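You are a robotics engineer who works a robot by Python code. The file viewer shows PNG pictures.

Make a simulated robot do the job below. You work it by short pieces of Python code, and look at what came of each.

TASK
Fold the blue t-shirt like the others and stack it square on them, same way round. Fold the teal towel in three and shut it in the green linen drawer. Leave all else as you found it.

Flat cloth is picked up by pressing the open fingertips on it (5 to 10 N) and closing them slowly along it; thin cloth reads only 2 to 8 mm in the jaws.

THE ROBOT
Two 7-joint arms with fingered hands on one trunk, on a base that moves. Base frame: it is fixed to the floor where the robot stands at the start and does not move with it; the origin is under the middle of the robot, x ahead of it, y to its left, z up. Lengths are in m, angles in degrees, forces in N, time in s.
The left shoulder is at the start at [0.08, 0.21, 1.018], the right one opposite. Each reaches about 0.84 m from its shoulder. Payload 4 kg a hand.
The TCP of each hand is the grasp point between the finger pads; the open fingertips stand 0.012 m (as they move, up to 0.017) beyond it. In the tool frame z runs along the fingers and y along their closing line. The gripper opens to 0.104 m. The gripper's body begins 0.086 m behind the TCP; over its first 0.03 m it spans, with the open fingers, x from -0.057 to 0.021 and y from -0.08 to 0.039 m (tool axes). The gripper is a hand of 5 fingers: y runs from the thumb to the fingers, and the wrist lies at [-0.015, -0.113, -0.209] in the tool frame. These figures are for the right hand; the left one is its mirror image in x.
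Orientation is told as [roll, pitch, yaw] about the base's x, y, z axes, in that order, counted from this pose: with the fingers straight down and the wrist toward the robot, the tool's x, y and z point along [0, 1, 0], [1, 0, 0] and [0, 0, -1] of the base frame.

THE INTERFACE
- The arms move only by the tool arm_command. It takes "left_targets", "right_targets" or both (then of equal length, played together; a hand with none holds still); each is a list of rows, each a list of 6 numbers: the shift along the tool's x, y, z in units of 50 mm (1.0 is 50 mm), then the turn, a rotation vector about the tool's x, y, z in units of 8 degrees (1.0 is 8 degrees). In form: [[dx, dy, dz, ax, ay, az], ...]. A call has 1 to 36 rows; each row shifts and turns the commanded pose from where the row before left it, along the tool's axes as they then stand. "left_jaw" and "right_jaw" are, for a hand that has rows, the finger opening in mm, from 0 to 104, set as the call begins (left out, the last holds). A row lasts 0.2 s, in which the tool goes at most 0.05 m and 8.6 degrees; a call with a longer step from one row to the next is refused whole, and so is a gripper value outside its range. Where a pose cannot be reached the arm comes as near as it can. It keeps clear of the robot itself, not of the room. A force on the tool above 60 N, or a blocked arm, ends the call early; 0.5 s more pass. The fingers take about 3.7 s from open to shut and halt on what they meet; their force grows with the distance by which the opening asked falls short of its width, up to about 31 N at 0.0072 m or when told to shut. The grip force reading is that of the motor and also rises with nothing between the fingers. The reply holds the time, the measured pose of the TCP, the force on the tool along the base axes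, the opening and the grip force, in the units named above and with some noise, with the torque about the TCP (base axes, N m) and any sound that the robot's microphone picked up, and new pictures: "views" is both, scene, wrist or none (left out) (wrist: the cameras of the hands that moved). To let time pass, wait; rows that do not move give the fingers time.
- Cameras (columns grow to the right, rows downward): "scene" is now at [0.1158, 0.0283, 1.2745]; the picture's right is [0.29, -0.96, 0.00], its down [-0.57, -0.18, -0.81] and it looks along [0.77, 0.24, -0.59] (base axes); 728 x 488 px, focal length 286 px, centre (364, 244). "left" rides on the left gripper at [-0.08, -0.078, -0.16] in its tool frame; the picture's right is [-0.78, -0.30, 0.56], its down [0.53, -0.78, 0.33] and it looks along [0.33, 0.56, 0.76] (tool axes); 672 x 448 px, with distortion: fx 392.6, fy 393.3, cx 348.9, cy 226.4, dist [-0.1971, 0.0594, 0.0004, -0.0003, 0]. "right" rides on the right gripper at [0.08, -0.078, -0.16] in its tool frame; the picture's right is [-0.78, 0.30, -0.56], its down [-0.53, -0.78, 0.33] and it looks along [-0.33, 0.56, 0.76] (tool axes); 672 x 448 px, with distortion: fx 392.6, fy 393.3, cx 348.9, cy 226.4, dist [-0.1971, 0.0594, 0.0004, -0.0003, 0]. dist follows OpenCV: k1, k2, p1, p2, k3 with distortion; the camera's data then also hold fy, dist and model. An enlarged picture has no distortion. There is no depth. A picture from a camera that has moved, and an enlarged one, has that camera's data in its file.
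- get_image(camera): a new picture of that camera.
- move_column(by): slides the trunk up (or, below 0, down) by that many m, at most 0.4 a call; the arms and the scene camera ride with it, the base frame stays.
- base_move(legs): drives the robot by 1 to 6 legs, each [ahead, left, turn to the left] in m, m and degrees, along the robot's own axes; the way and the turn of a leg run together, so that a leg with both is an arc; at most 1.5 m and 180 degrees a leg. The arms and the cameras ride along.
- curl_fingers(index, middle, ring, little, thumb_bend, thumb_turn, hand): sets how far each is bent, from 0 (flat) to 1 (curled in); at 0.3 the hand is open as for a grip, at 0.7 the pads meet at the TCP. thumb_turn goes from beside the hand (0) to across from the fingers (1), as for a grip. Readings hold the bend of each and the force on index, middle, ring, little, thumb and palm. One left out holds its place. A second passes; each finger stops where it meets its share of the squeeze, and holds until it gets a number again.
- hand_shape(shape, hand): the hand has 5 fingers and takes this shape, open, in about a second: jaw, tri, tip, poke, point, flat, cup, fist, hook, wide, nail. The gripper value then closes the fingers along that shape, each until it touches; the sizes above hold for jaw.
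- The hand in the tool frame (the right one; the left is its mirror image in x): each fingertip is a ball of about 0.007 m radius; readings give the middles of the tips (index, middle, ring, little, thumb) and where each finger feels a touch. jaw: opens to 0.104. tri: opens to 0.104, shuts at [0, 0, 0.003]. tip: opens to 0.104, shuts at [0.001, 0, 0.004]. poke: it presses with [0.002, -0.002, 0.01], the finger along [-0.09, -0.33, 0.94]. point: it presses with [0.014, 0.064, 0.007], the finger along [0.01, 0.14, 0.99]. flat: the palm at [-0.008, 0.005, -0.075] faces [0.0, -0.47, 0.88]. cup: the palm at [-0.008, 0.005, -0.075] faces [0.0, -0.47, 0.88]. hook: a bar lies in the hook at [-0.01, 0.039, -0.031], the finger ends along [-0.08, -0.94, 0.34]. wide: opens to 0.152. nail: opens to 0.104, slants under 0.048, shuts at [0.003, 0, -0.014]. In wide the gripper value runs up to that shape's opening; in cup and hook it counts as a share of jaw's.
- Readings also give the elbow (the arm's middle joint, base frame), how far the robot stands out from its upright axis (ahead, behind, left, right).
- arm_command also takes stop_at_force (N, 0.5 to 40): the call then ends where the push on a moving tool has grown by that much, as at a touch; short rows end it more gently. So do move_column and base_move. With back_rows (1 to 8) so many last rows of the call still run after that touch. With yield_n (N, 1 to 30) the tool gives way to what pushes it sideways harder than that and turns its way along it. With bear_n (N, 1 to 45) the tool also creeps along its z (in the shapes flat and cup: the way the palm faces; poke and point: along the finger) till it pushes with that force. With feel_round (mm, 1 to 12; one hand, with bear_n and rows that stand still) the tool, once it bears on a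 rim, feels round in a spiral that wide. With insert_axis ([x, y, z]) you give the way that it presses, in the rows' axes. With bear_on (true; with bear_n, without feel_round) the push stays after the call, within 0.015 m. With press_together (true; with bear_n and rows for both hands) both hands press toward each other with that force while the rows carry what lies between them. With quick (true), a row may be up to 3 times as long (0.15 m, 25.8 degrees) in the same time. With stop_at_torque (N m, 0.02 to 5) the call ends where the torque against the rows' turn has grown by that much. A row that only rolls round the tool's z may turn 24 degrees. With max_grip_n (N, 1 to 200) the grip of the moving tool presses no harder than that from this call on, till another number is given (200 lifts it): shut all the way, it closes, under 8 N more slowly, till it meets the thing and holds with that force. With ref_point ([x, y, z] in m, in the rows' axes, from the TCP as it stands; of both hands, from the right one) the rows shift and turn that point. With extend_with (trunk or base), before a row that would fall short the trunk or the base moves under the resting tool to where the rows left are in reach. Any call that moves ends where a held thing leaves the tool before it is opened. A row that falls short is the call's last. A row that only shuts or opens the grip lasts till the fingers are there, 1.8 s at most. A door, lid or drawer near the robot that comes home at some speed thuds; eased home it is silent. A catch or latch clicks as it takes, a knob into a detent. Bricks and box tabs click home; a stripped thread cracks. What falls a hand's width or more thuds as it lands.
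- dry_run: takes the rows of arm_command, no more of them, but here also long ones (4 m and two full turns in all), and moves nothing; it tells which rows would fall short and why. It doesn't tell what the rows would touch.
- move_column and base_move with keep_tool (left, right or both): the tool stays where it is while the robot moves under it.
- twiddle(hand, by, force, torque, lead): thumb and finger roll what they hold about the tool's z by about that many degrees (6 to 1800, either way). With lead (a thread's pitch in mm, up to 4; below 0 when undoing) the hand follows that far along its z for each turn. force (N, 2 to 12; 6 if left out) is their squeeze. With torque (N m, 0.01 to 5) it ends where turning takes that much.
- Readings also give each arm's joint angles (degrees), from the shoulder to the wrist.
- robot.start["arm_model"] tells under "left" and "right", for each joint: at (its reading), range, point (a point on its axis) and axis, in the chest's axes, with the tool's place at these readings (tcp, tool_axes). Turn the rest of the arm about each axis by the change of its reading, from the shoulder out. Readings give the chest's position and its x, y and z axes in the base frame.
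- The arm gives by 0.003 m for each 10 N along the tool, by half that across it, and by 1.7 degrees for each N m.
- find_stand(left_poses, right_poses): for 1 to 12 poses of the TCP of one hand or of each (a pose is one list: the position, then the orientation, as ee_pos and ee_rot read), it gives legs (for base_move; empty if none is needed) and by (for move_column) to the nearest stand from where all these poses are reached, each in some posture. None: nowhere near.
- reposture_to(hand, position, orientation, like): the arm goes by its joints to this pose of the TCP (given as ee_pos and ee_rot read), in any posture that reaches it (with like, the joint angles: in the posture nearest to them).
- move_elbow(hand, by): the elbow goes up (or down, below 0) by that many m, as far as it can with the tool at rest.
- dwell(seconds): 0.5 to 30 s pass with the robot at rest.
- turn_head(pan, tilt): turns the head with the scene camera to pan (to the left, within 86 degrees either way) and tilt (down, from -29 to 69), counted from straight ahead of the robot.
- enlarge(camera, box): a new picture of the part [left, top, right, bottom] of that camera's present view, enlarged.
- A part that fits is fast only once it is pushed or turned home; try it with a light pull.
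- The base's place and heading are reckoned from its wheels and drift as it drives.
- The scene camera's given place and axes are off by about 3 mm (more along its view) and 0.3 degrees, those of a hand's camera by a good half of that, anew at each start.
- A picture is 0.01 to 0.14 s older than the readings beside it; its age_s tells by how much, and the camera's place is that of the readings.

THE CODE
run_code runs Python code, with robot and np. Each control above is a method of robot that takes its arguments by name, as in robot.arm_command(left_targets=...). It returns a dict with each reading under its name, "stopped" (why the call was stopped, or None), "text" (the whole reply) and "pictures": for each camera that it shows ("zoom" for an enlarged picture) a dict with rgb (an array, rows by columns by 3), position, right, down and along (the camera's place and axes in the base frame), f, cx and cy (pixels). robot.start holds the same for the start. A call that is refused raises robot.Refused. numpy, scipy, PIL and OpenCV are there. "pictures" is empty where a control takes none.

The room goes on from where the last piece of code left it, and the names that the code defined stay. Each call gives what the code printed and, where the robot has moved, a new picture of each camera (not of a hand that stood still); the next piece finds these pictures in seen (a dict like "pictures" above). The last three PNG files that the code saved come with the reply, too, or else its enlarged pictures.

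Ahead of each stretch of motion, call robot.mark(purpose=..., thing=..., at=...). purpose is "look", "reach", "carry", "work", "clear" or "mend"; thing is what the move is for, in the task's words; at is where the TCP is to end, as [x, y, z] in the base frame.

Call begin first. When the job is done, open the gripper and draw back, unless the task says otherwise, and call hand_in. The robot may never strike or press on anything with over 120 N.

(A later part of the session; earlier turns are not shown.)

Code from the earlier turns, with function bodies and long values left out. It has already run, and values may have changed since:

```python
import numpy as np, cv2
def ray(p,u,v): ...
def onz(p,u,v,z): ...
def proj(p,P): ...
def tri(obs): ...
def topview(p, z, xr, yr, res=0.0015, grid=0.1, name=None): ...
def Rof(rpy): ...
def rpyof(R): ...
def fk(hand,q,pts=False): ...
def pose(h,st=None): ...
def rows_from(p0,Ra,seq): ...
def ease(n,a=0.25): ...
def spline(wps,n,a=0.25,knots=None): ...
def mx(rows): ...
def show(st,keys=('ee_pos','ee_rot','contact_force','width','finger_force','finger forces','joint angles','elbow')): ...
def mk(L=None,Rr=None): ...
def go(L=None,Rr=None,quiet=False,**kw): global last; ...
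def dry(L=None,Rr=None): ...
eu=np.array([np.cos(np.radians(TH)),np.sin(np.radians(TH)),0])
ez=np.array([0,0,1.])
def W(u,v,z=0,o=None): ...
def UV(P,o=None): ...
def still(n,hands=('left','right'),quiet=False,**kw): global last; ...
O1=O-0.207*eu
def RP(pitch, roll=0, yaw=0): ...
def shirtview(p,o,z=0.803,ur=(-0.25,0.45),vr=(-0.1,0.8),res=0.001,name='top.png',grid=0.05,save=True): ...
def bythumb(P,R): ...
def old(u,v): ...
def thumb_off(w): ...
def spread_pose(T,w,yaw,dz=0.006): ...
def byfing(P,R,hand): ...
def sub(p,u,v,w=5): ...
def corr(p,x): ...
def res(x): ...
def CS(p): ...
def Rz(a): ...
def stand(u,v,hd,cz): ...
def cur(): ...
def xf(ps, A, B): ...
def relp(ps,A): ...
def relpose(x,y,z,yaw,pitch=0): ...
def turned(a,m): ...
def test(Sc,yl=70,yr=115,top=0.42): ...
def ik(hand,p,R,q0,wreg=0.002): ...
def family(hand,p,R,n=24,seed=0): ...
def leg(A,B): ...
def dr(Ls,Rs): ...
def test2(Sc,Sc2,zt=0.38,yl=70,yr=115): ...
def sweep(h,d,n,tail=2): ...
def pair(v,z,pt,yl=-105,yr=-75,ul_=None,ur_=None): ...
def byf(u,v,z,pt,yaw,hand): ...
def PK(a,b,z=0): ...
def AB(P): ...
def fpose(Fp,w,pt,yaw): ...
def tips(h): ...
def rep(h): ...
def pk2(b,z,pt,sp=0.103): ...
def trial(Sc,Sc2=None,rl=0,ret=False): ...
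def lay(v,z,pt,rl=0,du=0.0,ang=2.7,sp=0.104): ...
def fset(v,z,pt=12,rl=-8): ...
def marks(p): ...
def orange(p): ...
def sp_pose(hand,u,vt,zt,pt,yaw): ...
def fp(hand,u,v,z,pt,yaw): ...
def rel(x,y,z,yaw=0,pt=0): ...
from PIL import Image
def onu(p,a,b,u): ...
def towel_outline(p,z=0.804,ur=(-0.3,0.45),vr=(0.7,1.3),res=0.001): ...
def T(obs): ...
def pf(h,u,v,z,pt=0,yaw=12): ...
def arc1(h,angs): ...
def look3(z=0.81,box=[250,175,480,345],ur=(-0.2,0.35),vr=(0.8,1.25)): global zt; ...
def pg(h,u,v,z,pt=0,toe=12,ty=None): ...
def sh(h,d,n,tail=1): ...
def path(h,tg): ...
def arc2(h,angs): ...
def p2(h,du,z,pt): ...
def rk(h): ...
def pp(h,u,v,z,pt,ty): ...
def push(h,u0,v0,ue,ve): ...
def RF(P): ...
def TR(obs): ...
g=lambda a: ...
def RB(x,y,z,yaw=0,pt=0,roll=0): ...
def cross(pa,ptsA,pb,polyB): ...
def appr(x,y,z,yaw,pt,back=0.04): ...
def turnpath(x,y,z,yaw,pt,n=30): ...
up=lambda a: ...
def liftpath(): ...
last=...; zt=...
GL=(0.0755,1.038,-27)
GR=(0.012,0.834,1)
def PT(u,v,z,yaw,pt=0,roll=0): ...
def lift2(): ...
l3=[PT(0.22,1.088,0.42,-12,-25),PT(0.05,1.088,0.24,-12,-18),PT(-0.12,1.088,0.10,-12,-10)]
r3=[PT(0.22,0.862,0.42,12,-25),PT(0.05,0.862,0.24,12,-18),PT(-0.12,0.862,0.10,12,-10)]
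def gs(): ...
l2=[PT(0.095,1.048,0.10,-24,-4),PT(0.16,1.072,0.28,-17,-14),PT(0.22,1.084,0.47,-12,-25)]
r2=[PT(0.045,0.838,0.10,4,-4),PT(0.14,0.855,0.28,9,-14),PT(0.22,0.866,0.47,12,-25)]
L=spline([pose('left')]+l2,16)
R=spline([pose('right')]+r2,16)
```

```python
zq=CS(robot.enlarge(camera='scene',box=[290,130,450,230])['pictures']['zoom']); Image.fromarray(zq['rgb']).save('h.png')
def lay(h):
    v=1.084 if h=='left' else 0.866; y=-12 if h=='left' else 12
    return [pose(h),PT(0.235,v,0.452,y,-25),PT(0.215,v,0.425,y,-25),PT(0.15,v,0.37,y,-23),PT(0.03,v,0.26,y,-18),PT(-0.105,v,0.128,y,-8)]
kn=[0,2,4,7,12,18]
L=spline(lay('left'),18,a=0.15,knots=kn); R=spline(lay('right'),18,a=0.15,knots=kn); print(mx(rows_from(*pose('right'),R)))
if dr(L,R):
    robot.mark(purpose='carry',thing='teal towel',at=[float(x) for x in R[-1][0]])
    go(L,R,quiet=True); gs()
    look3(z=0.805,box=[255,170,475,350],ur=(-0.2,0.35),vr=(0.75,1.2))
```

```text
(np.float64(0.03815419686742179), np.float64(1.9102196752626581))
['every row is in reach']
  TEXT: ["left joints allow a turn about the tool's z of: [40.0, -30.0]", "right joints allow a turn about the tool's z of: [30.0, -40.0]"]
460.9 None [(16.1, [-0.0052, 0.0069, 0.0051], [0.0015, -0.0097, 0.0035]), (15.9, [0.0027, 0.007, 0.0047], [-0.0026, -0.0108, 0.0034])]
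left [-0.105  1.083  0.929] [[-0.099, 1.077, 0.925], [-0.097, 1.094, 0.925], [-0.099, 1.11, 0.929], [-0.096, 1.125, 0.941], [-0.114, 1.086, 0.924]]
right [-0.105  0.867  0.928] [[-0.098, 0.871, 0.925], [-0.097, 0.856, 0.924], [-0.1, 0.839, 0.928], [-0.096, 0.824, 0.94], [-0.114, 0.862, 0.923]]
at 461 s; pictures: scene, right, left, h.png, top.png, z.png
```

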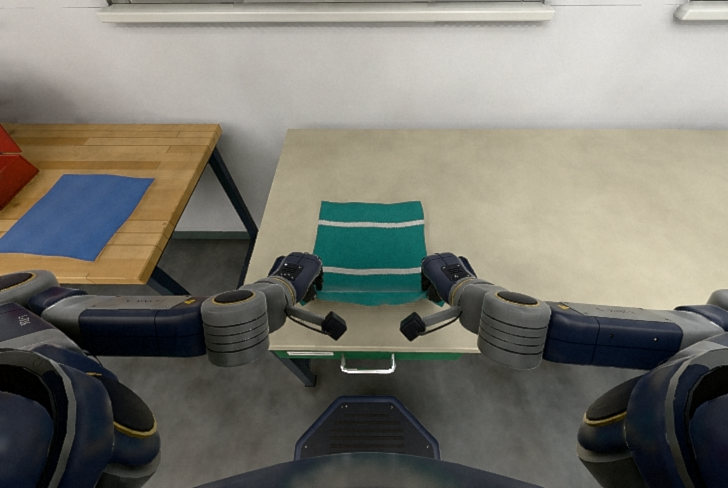

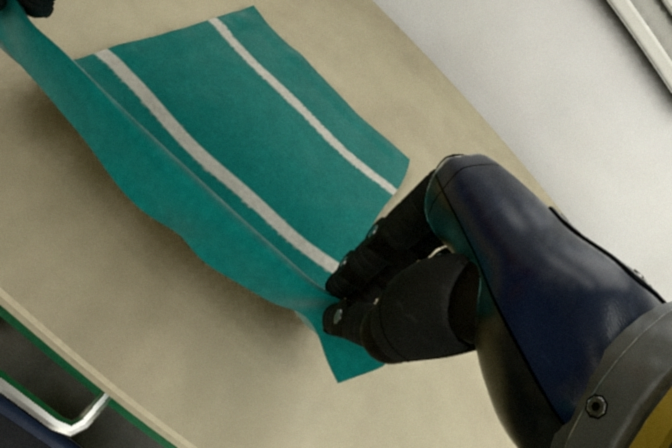

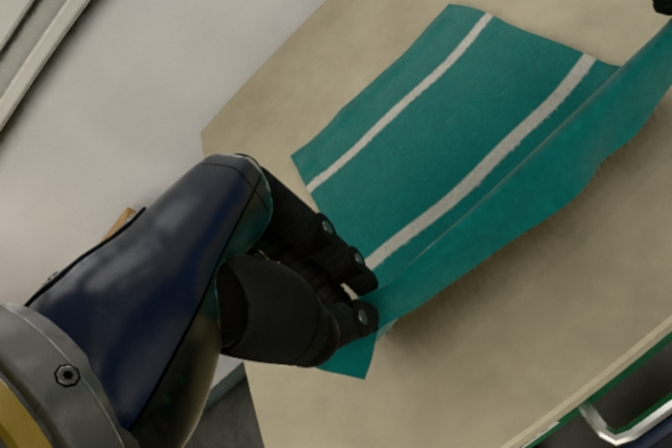

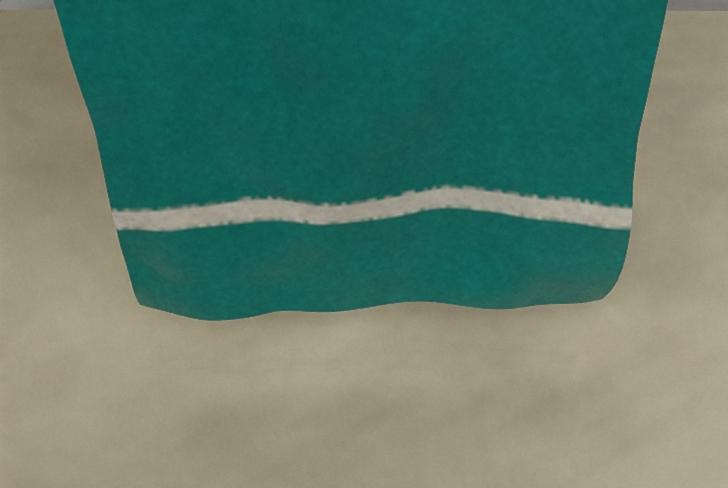

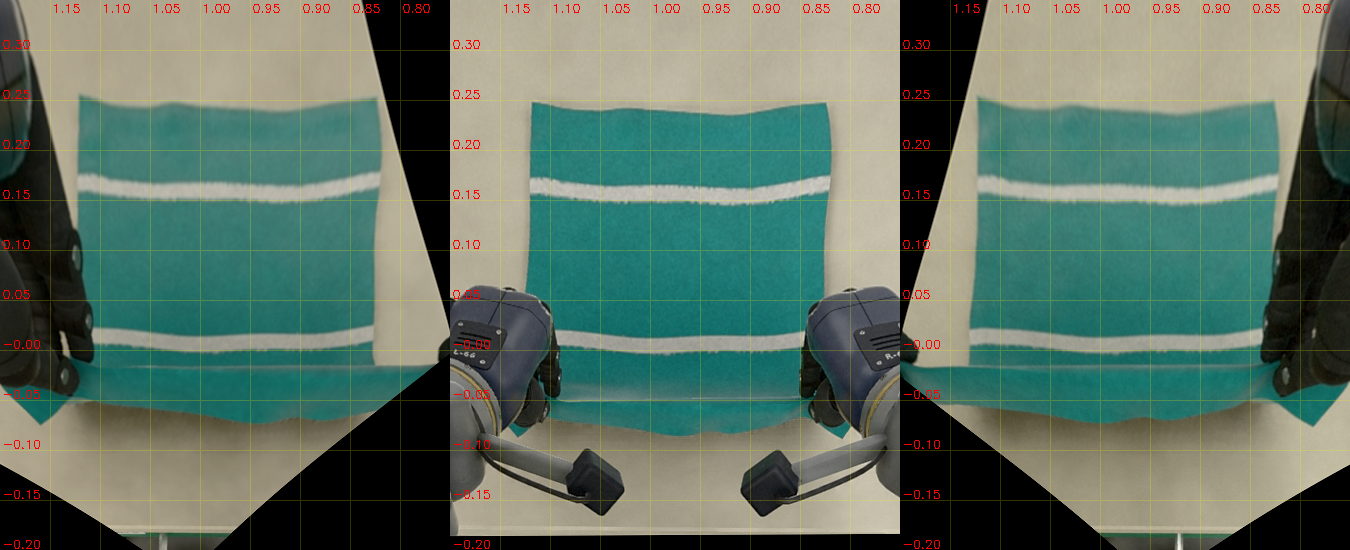

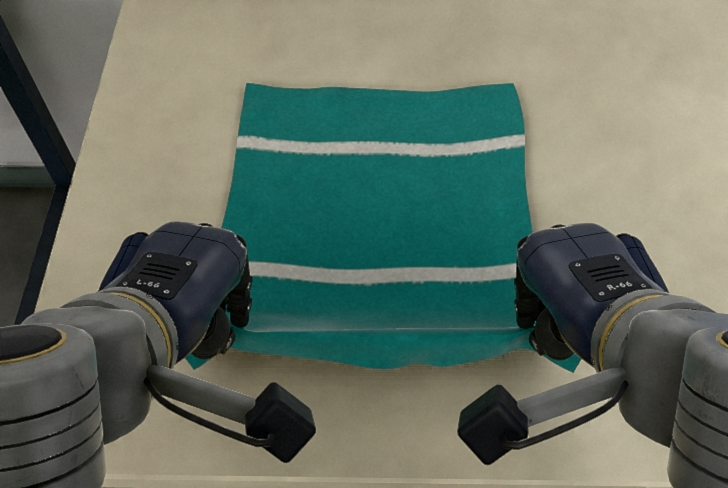

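```python
TY=0; ta=eu.copy()
def f1(h):
    v=1.082 if h=='left' else 0.864; y=-12 if h=='left' else 12
    return [pose(h),PT(-0.085,v,0.103,y,0),PT(-0.04,v,0.078,y,10),PT(-0.005,v,0.05,y,18),PT(0.008,v,0.033,y,22)]
L=spline(f1('left'),10); R=spline(f1('right'),10); print(mx(rows_from(*pose('right'),R)))
if dr(L,R):
    robot.mark(purpose='work',thing='teal towel',at=[float(x) for x in R[-1][0]])
    go(L,R,quiet=True); gs()
    look3(z=0.81,box=[255,180,475,350],ur=(-0.2,0.3),vr=(0.75,1.2))
```

```text
(np.float64(0.021828452686685804), np.float64(3.848022946269632))
['every row is in reach']
  TEXT: ["left joints allow a turn about the tool's z of: [130.0, -130.0]", "right joints allow a turn about the tool's z of: [130.0, -130.0]"]
463.4 None [(15.9, [-0.0052, 0.0069, 0.0051], [0.0015, -0.0097, 0.0035]), (16.0, [0.0016, 0.0062, 0.0049], [-0.0026, -0.0108, 0.0034])]
left [0.008 1.081 0.833] [[0.011, 1.075, 0.826], [0.012, 1.093, 0.827], [0.013, 1.109, 0.833], [0.023, 1.122, 0.843], [-0.002, 1.085, 0.833]]
right [0.007 0.864 0.833] [[0.01, 0.867, 0.826], [0.012, 0.853, 0.826], [0.012, 0.836, 0.834], [0.021, 0.822, 0.843], [-0.004, 0.859, 0.834]]
at 463 s; pictures: scene, right, left, top.png, z.png
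```

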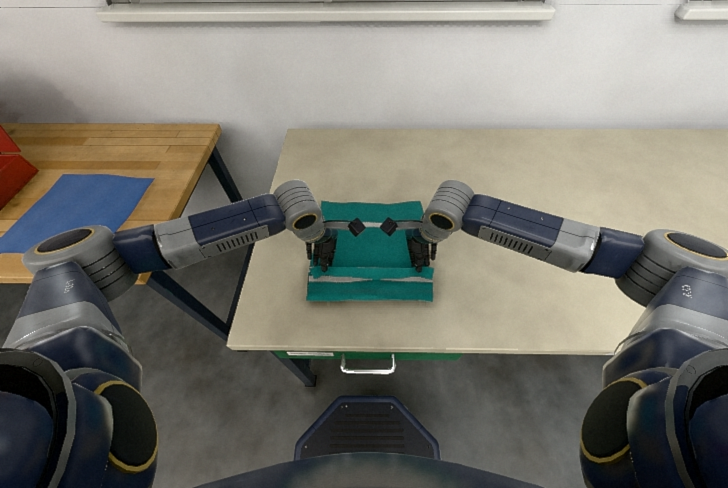

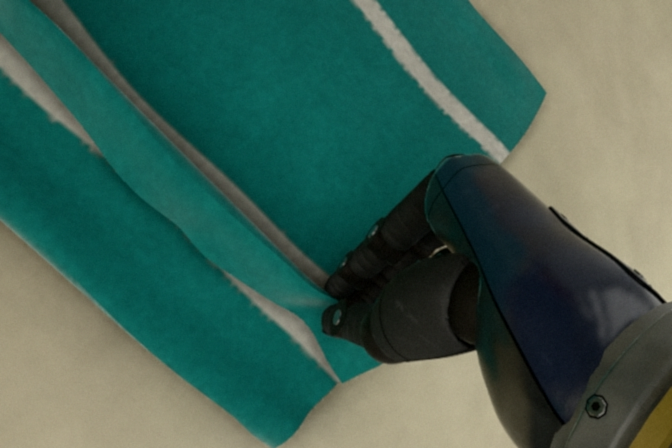

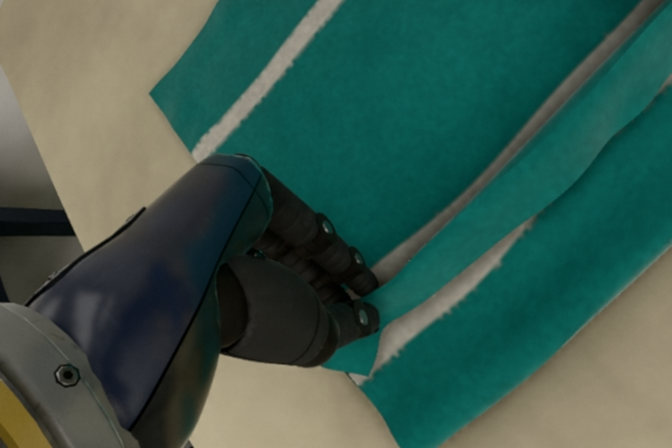

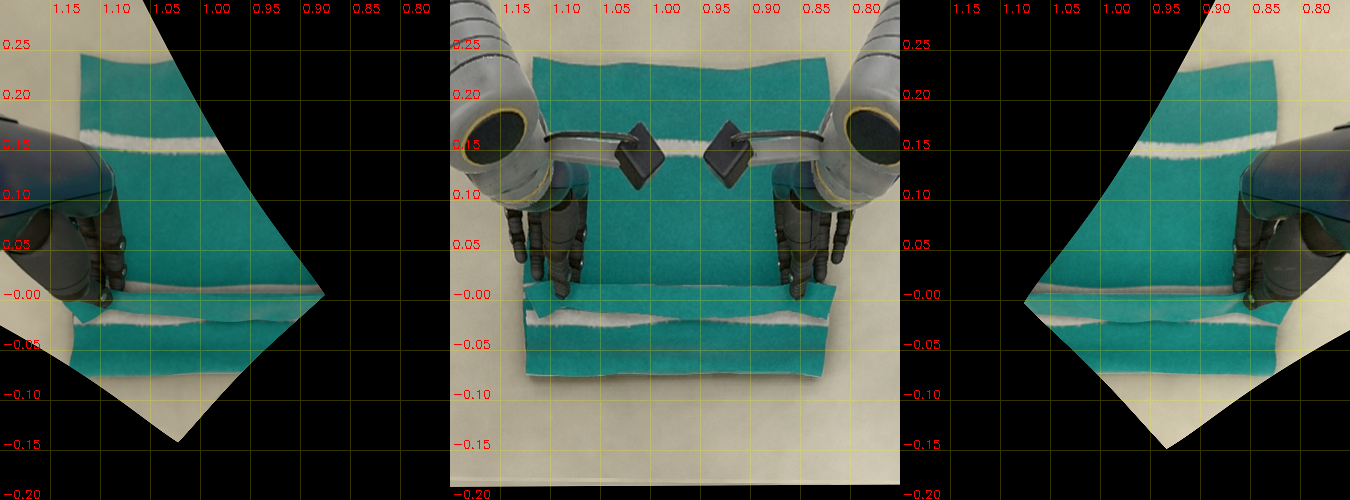

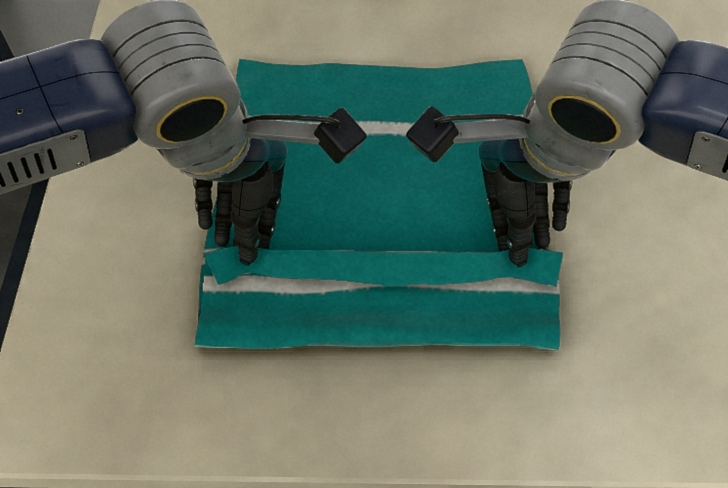

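```python
uv1={h:UV(pose(h)[0],O1) for h in ('left','right')}
def p2(h,du,z,pt): return PT(uv1[h][0]+du,uv1[h][1],z,-12 if h=='left' else 12,pt)
go(spline([pose('left'),p2('left',0.021,0.033,18)],3),spline([pose('right'),p2('right',0.022,0.033,18)],3),quiet=True)
def rk(h): return [pose(h),p2(h,0.006,0.033,4),p2(h,0.009,0.0242,-6),p2(h,0.04,0.0234,-6),p2(h,0.066,0.0245,-6),p2(h,0.085,0.04,-5)]
kn=[0,2.4,4.2,6.4,8.2,10]
L=spline(rk('left'),14,a=0.15,knots=kn); R=spline(rk('right'),14,a=0.15,knots=kn)
print(mx(rows_from(*pose('left'),L)))
if dr(L,R):
    go(L,R,left_jaw=32,right_jaw=32,quiet=True); look3(z=0.811,box=[255,170,475,340],ur=(-0.15,0.35),vr=(0.75,1.2))
```

```text
TEXT: ["left joints allow a turn about the tool's z of: [130.0, -130.0]", "right joints allow a turn about the tool's z of: [130.0, -130.0]"]
(np.float64(0.013874801091244619), np.float64(4.868128888350899))
['every row is in reach']
  TEXT: ["left joints allow a turn about the tool's z of: [30.0, -150.0]", "right joints allow a turn about the tool's z of: [150.0, -30.0]"]
left [0.093 1.083 0.839] [[0.116, 1.072, 0.837], [0.118, 1.089, 0.837], [0.121, 1.104, 0.842], [0.126, 1.119, 0.854], [0.07, 1.088, 0.833]]
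right [0.093 0.861 0.839] [[0.114, 0.872, 0.838], [0.117, 0.856, 0.837], [0.121, 0.84, 0.842], [0.125, 0.825, 0.853], [0.07, 0.857, 0.835]]
at 468 s; pictures: scene, right, left, top.png, z.png
```

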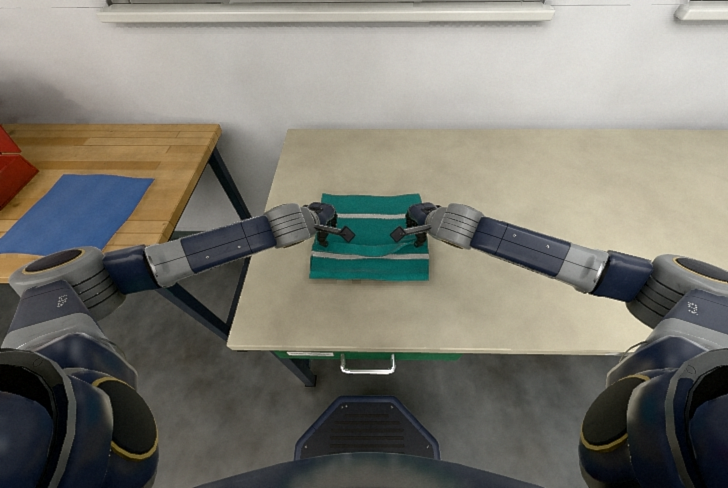

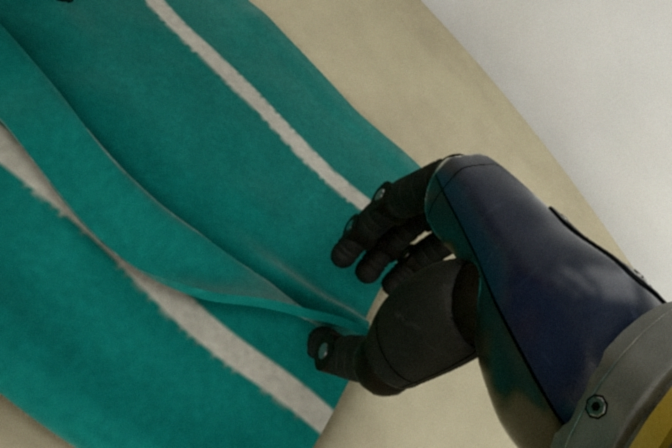

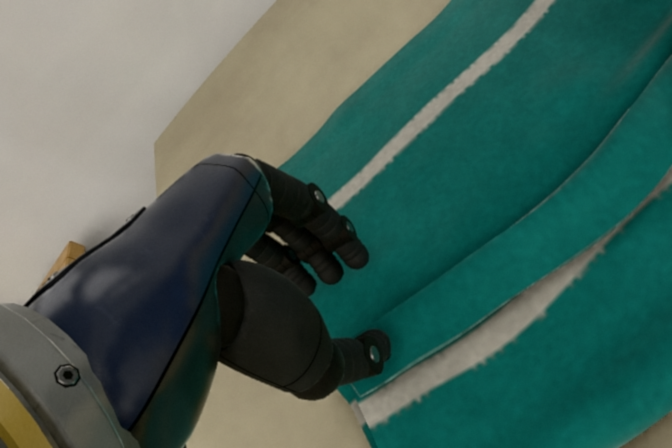

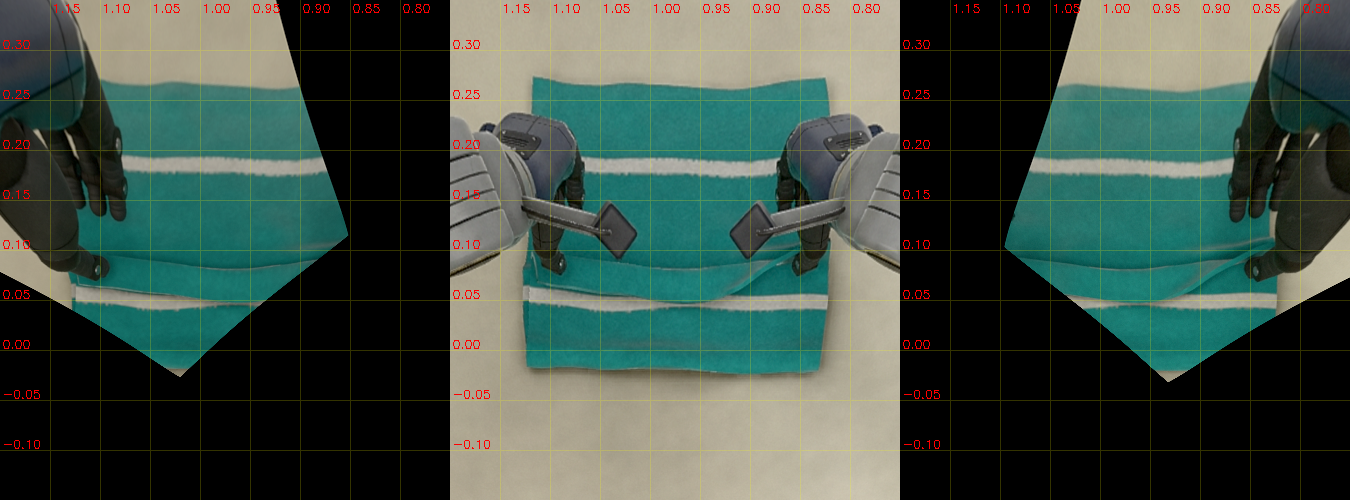

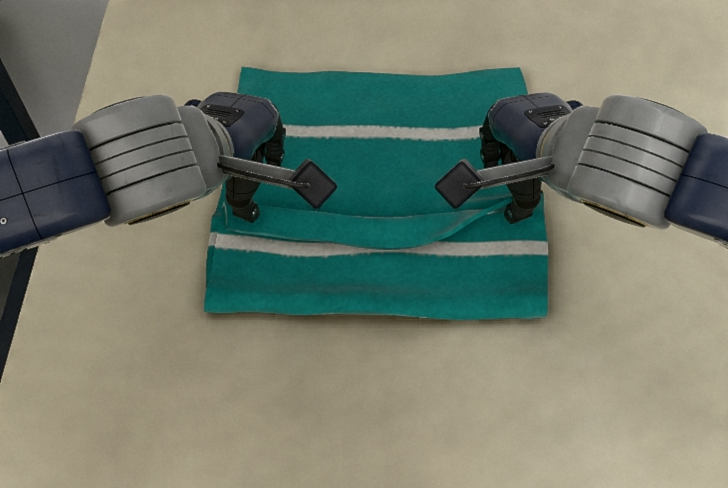

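```python
robot.mark(purpose='work',thing='teal towel',at=[float(x) for x in W(0.068,0.876,0.018,O1)])
HV={'left':(0.040,1.072,-14),'right':(0.042,0.882,14)}
def q(h,du,z,pt): return PT(HV[h][0]+du,HV[h][1],z,HV[h][2],pt)
L=spline([pose('left'),q('left',0.008,0.040,-6),q('left',0,0.025,-6)],6); R=spline([pose('right'),q('right',0.008,0.042,-6),q('right',0,0.025,-6)],6)
if dr(L,R):
    go(L,R,quiet=True); still(4,bear_n=3.5)
    look3(z=0.815,box=[255,170,475,340],ur=(-0.1,0.3),vr=(0.75,1.2))
```

```text
['every row is in reach']
  TEXT: ["left joints allow a turn about the tool's z of: [50.0, -130.0]", "right joints allow a turn about the tool's z of: [130.0, -50.0]"]
t 470.5 stopped None base [0.1873, 0.7711, 4.5] chest [0.1882, 0.7713, 1.2017]
  left {'ee_pos': [0.6667, 0.8971, 0.8217], 'ee_rot': [0.2, -6.1, -9.8], 'contact_force': [-1.4, 0.0, 1.8], 'width': 0.0315, 'finger_force': 0.0, 'finger forces': [0.0, 0.1, 0.1, 0.0, 0.0, 0.1], 'joint angles': [45.8, 60.0, -109.2, 102.9, 16.5, -56.9, 66.0], 'elbow': [0.4019, 1.201, 1.058]}
  right {'ee_pos': [0.6823, 0.7075, 0.8205], 'ee_rot': [-0.3, -6.1, 18.1], 'contact_force': [1.4, -1.5, 2.4], 'width': 0.0312, 'finger_force': 0.0, 'finger forces': [0.0, 0.0, 0.0, 0.0, 0.0, 0.1], 'joint angles': [49.0, 59.5, -109.6, 103.3, 16.5, -56.0, 64.2], 'elbow': [0.456, 0.371, 1.055]}
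left [0.04  1.072 0.822] [[0.062, 1.06, 0.82], [0.066, 1.077, 0.819], [0.069, 1.093, 0.825], [0.073, 1.107, 0.838], [0.017, 1.077, 0.816]]
right [0.042 0.882 0.82 ] [[0.062, 0.894, 0.819], [0.066, 0.877, 0.819], [0.071, 0.861, 0.823], [0.076, 0.847, 0.835], [0.019, 0.877, 0.816]]
at 470 s; pictures: scene, right, left, top.png, z.png
```

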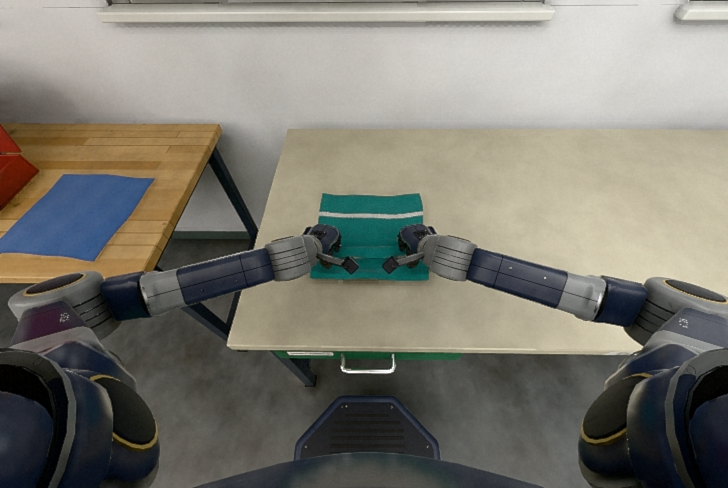

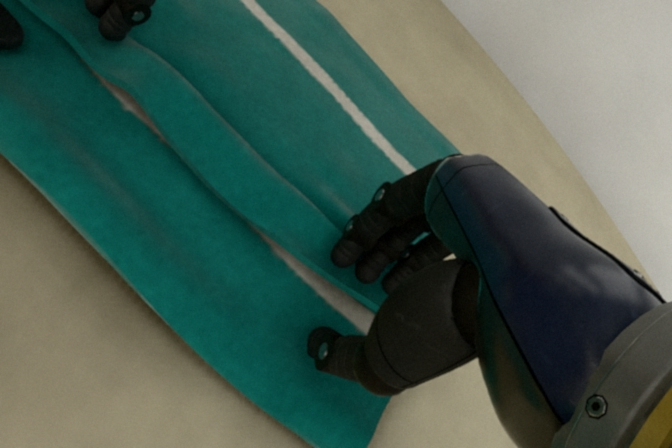

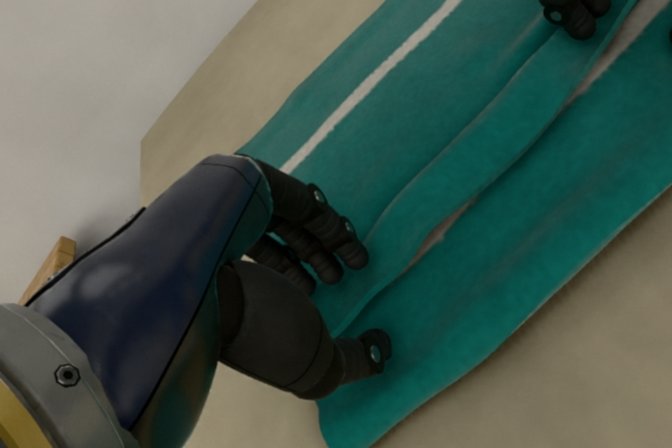

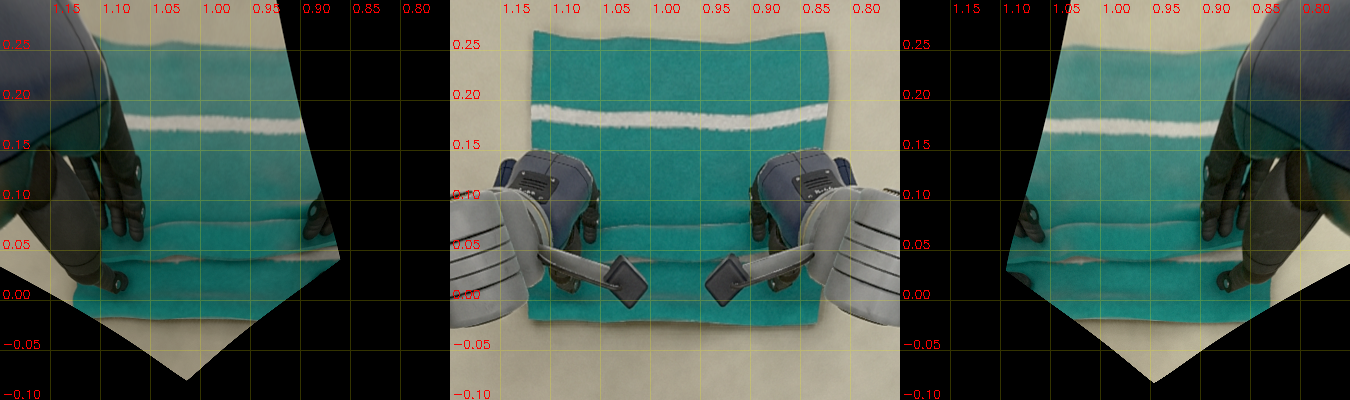

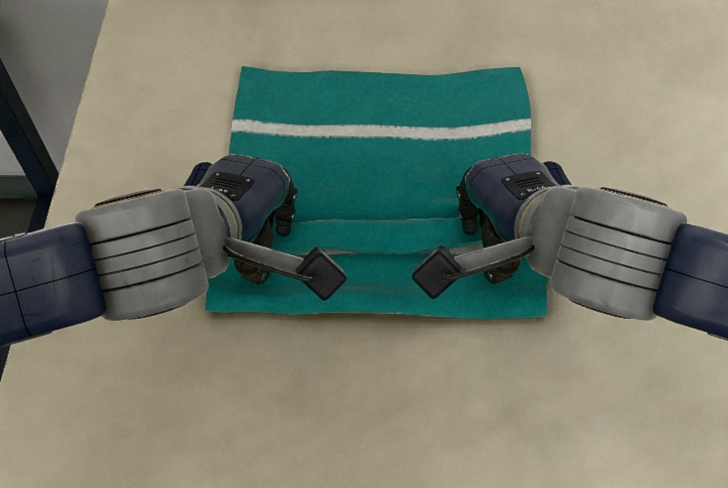

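```python
def st(h,d,pt):
    p,R=pose(h); R2=RP(pt,0,HV[h][2]); s=spline([(p,R),(p+eu*d,R2)],2); return s+[s[-1]]
for jw,pt in ((52,-4.5),(72,-3.2),(94,-2.4)):
    go(st('left',0.009,pt),st('right',0.009,pt),left_jaw=jw,right_jaw=jw,bear_n=3.5,quiet=True)
    print(last['stopped'],[(last[h+'_width'],last[h+'_contact_force'],last[h+'_ee_pos'][2]) for h in ('left','right')])
look3(z=0.812,box=[255,170,475,340],ur=(-0.1,0.3),vr=(0.75,1.2))
```

```text
TEXT: ["left joints allow a turn about the tool's z of: [40.0, -130.0]", "right joints allow a turn about the tool's z of: [90.0, -40.0]"]
None [(0.0547, [-1.6, 0.4, -0.1], 0.8205), (0.0414, [1.6, -2.2, -0.5], 0.8191)]
  TEXT: ["left joints allow a turn about the tool's z of: [30.0, -140.0]", "right joints allow a turn about the tool's z of: [140.0, -30.0]"]
None [(0.0745, [-0.9, -0.9, 2.1], 0.8186), (0.0745, [0.9, 0.5, -0.1], 0.8193)]
  TEXT: ["left joints allow a turn about the tool's z of: [30.0, -150.0]", "right joints allow a turn about the tool's z of: [150.0, -30.0]"]
None [(0.0946, [-2.6, -0.6, 1.2], 0.8176), (0.0946, [-0.6, -0.2, 0.8], 0.8171)]
left [0.068 1.072 0.818] [[0.119, 1.053, 0.815], [0.123, 1.07, 0.815], [0.126, 1.086, 0.82], [0.13, 1.1, 0.837], [0.01, 1.087, 0.813]]
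right [0.069 0.882 0.817] [[0.12, 0.902, 0.815], [0.125, 0.884, 0.815], [0.128, 0.869, 0.818], [0.127, 0.853, 0.835], [0.012, 0.868, 0.813]]
at 475 s; pictures: scene, right, left, top.png, z.png
```

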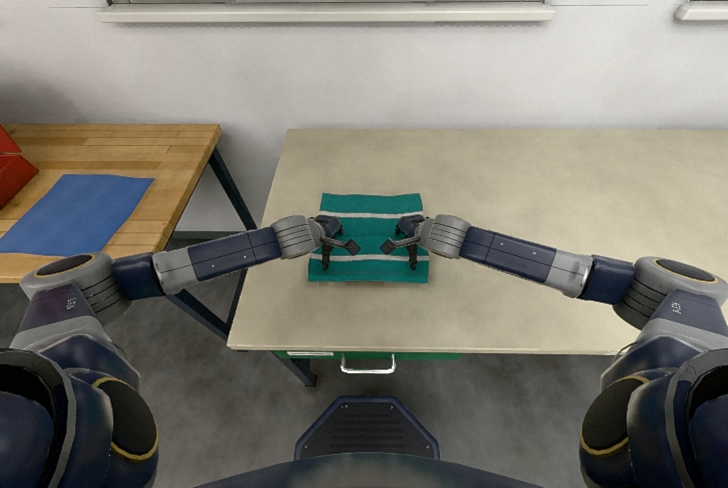

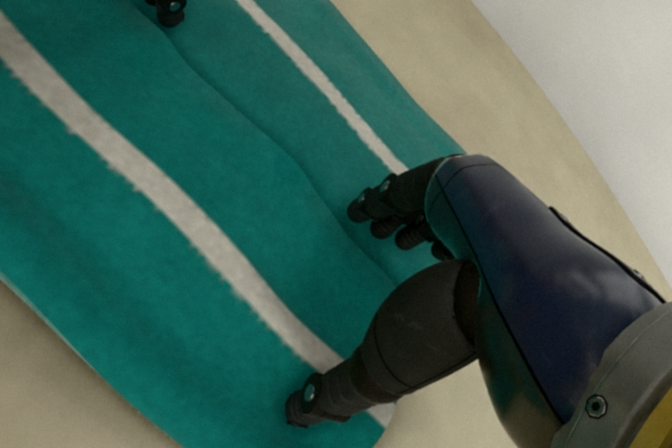

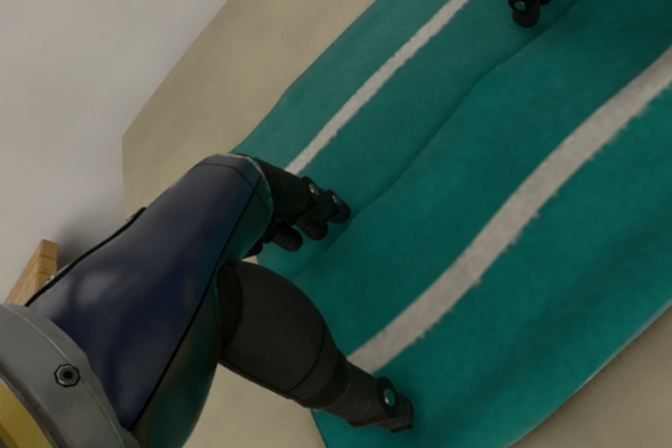

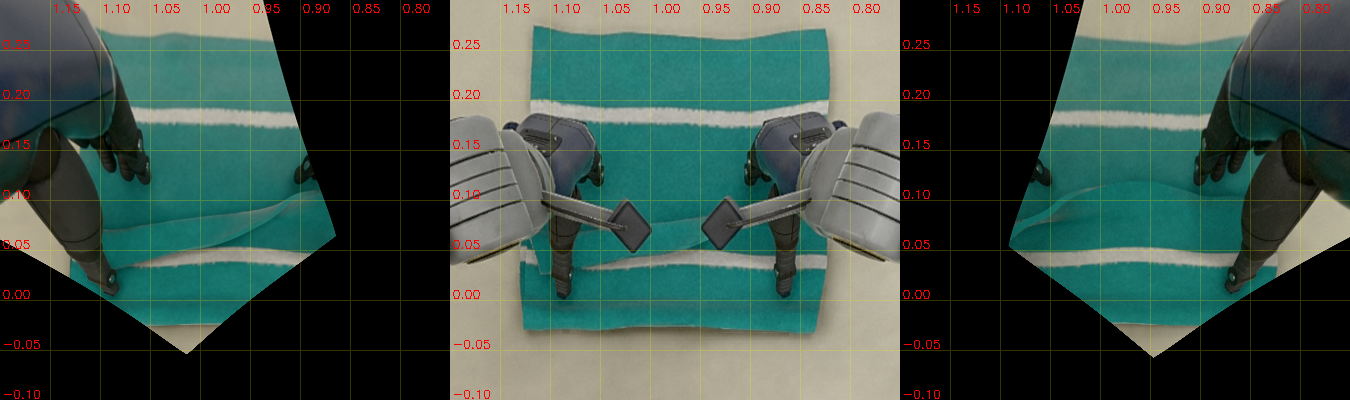

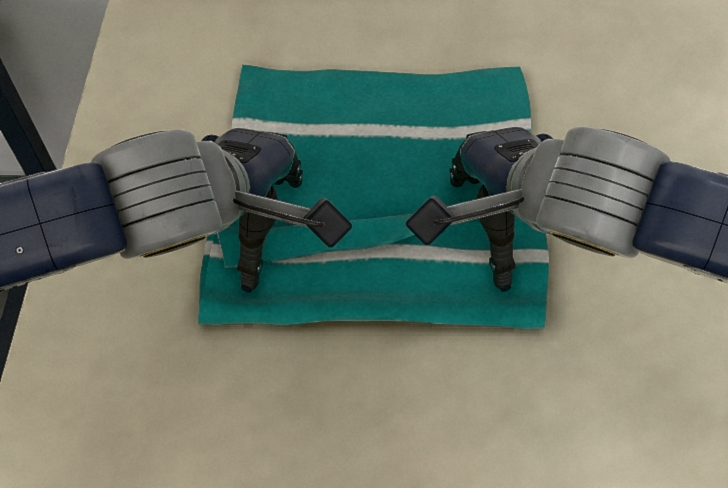

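```python
look3(z=0.810,box=[255,170,475,340],ur=(-0.1,0.3),vr=(0.75,1.2))
us,vs,m=towel_outline(zt,z=0.805,ur=(-0.15,0.35))
for v in (0.83,0.855,0.9,0.97,1.04,1.09,1.11):
    j=np.argmin(abs(vs-v)); kk=np.where(m[:,j])[0]; print('v %.3f u %.3f..%.3f'%(v,us[kk[-1]],us[kk[0]]))
for u in (-0.02,0.22,0.26):
    i=np.argmin(abs(us-u)); kk=np.where(m[i])[0]; print('u %.3f v %.3f..%.3f'%(u,vs[kk[-1]],vs[kk[0]]))
```

```text
left [0.068 1.072 0.818] [[0.119, 1.053, 0.815], [0.123, 1.07, 0.815], [0.126, 1.086, 0.82], [0.13, 1.1, 0.837], [0.01, 1.087, 0.813]]
right [0.069 0.882 0.817] [[0.12, 0.902, 0.815], [0.125, 0.884, 0.815], [0.128, 0.869, 0.818], [0.127, 0.853, 0.835], [0.012, 0.868, 0.813]]
v 0.830 u -0.000..0.277
v 0.855 u -0.026..0.276
v 0.900 u -0.023..0.268
v 0.970 u -0.019..0.270
v 1.040 u -0.021..0.272
v 1.090 u -0.021..0.275
v 1.110 u -0.022..0.280
u -0.020 v 0.833..1.127
u 0.220 v 0.820..1.120
u 0.260 v 0.821..1.119
at 475 s; pictures: top.png, z.png
```

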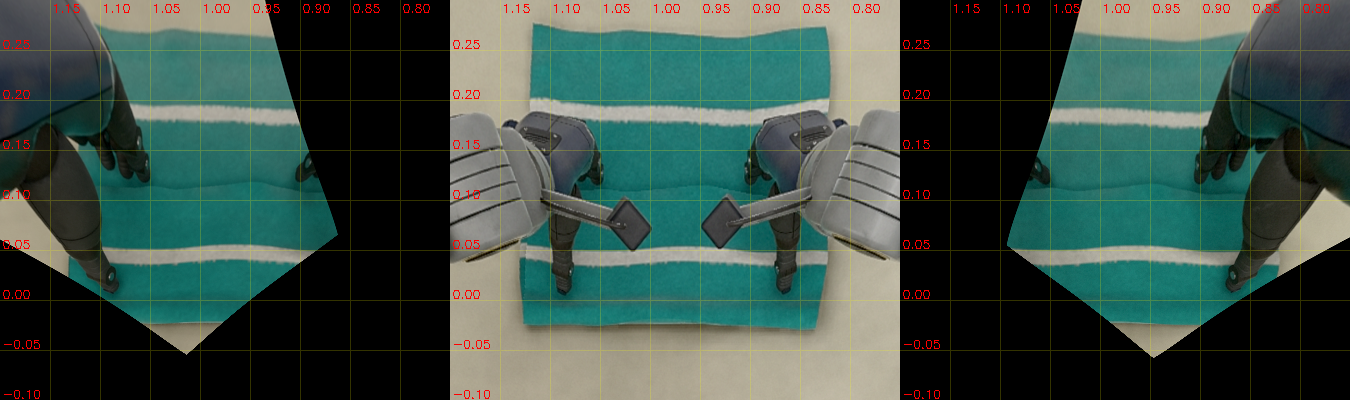

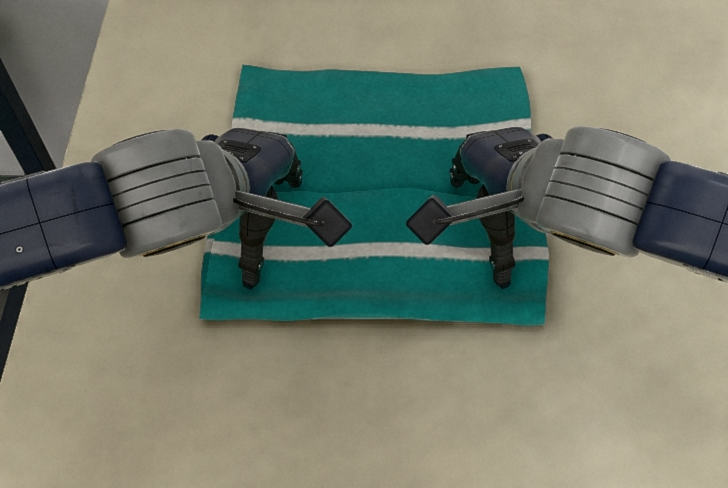

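```python
FLp=(0.2495,1.087); FRp=(0.250,0.853)
robot.mark(purpose='reach',thing='teal towel',at=[float(x) for x in W(*FRp,0.02,O1)])
def path(h,tg):
    p,R=pose(h); u,v=UV(p,O1); y=-12 if h=='left' else 12
    first=[(p+ez*0.012,R),(p+ez*0.024+eu*0.003,R)]
    return first+spline([first[-1],PT(0.6*u+0.4*tg[0],0.6*v+0.4*tg[1],0.05,y,-1),PT(tg[0]-0.012,tg[1],0.036,y),PT(tg[0],tg[1],0.021,y)],11)
L=path('left',FLp); R=path('right',FRp)
print(mx(rows_from(*pose('left'),L)))
if dr(L,R):
    go(L,R,left_jaw=30,right_jaw=30,quiet=True)
    look3(z=0.806,box=[255,160,475,330],ur=(-0.1,0.35),vr=(0.75,1.2))
```

```text
(np.float64(0.02327195479281433), np.float64(0.7387761600438486))
['every row is in reach']
  TEXT: ["left joints allow a turn about the tool's z of: [40.0, -60.0]", "right joints allow a turn about the tool's z of: [70.0, -40.0]"]
left [0.25  1.086 0.82 ] [[0.27, 1.076, 0.817], [0.274, 1.092, 0.817], [0.279, 1.108, 0.82], [0.284, 1.123, 0.833], [0.228, 1.092, 0.818]]
right [0.251 0.853 0.82 ] [[0.271, 0.864, 0.816], [0.275, 0.848, 0.816], [0.278, 0.831, 0.819], [0.283, 0.816, 0.833], [0.229, 0.847, 0.818]]
at 478 s; pictures: scene, right, left, top.png, z.png
```

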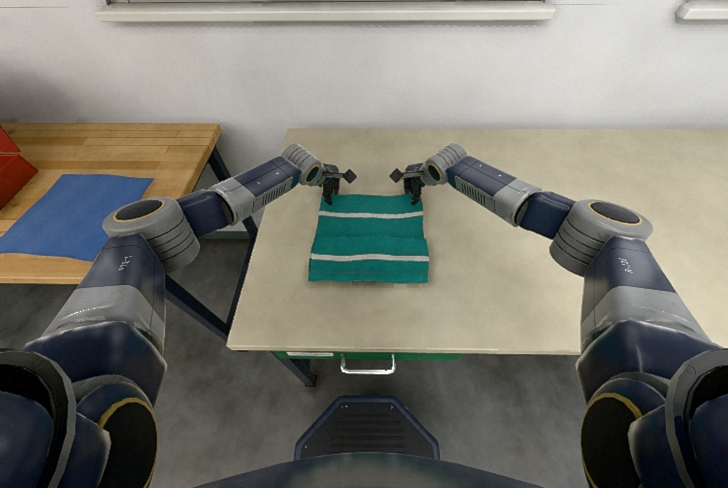

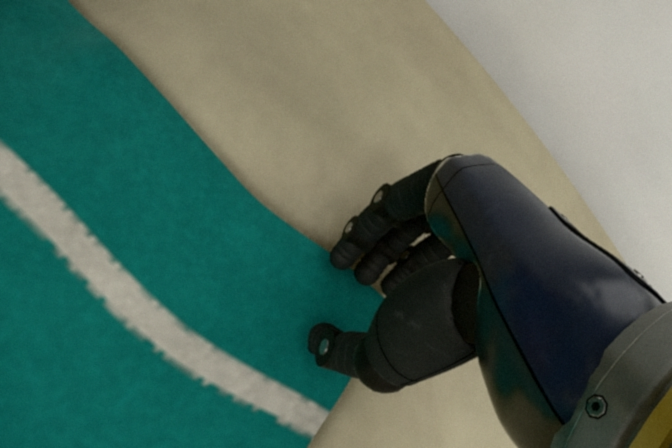

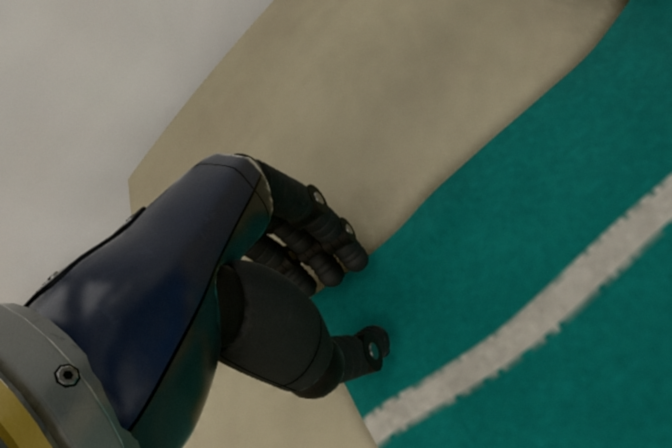

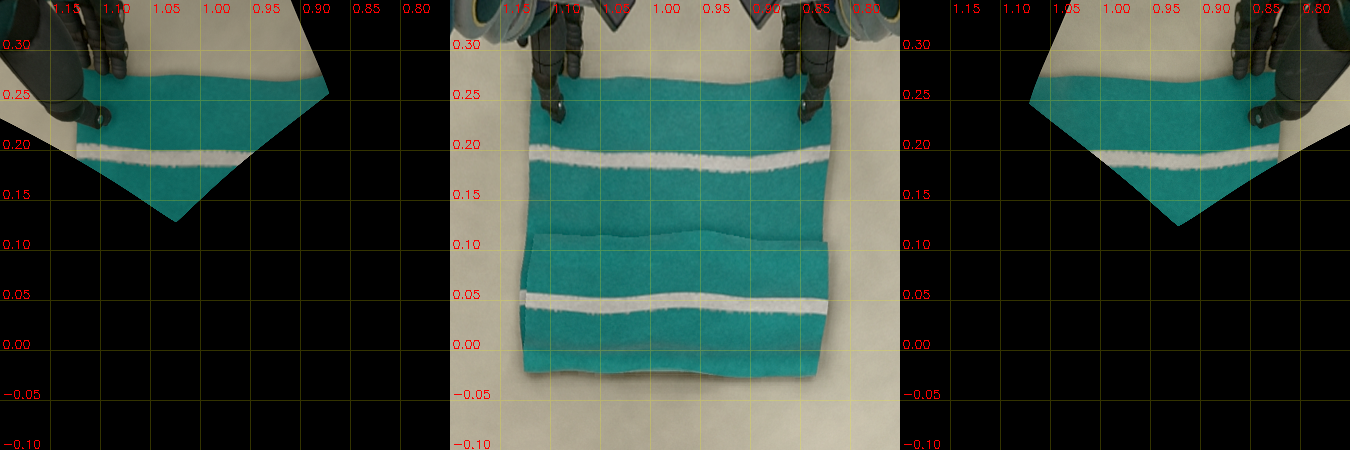

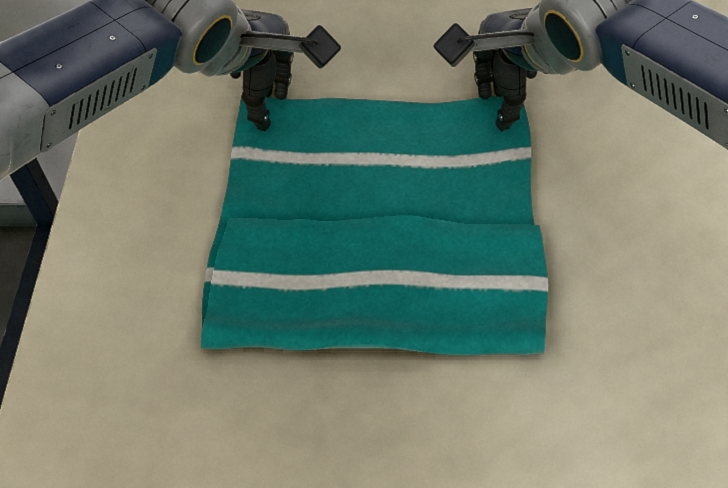

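```python
robot.mark(purpose='work',thing='teal towel',at=[float(x) for x in W(0.052,0.858,0.038,O1)])
still(6,bear_n=7,quiet=True)
still(7,bear_n=7,left_jaw=0,right_jaw=0,max_grip_n=16,quiet=True); gs()
zt=CS(robot.enlarge(camera='scene',box=[255,160,475,330])['pictures']['zoom'])
us,vs,m=towel_outline(zt,z=0.81,ur=(-0.15,0.35))
nf={}
for h,v in (('left',1.088),('right',0.86)):
    j=np.argmin(abs(vs-v)); kk=np.where(m[:,j])[0]; nf[h]=us[kk[-1]]
uv0={h:UV(pose(h)[0],O1) for h in ('left','right')}; print(nf,uv0)
uend={h:nf[h]+0.067 for h in nf}
def arc3(h,angs):
    u,v=uv0[h]; c=(u+uend[h])/2; r=u-c; out=[]
    for a in angs:
        t=np.radians(a); f=(1-np.cos(t))/2
        out.append(PT(c+r*np.cos(t),v+0.005*f,0.015+0.007*a/170+0.97*r*np.sin(t),-12 if h=='left' else 12,-30*a/170))
    return out
an=[15,30,45,60,75,95,115,135,155,170]
L=spline([pose('left')]+arc3('left',an),15,a=0.18); R=spline([pose('right')]+arc3('right',an),15,a=0.18)
print(mx(rows_from(*pose('left'),L)))
if all(-0.03<x<0.01 for x in nf.values()) and dr(L,R):
    go(L,R,quiet=True); gs(); look3(z=0.815,box=[255,180,475,330],ur=(-0.1,0.25),vr=(0.75,1.2))
```

```text
483.1 None [(16.0, [-0.0077, 0.0042, 0.0051], [-0.0009, -0.0081, 0.0038]), (15.9, [0.0058, 0.0041, 0.0031], [0.0006, -0.0103, 0.0038])]
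{'left': np.float64(-0.02000000000000035), 'right': np.float64(-0.025000000000000355)} {'left': array([0.2491, 1.0863]), 'right': array([0.2509, 0.8543])}
(np.float64(0.023623441875816983), np.float64(2.420162352126018))
['every row is in reach']
  TEXT: ["left joints allow a turn about the tool's z of: [320.0, -130.0]", "right joints allow a turn about the tool's z of: [130.0, -320.0]"]
487.0 None [(16.3, [-0.0088, 0.004, 0.0046], [-0.0006, -0.0084, 0.0036]), (15.7, [0.0056, 0.0042, 0.005], [0.0003, -0.0093, 0.0039])]
left [0.048 1.091 0.836] [[0.052, 1.081, 0.834], [0.056, 1.1, 0.834], [0.054, 1.118, 0.837], [0.053, 1.134, 0.848], [0.042, 1.091, 0.829]]
right [0.043 0.859 0.836] [[0.048, 0.866, 0.834], [0.051, 0.85, 0.835], [0.049, 0.833, 0.836], [0.046, 0.817, 0.848], [0.037, 0.858, 0.828]]
at 487 s; pictures: scene, right, left, top.png, z.png
```

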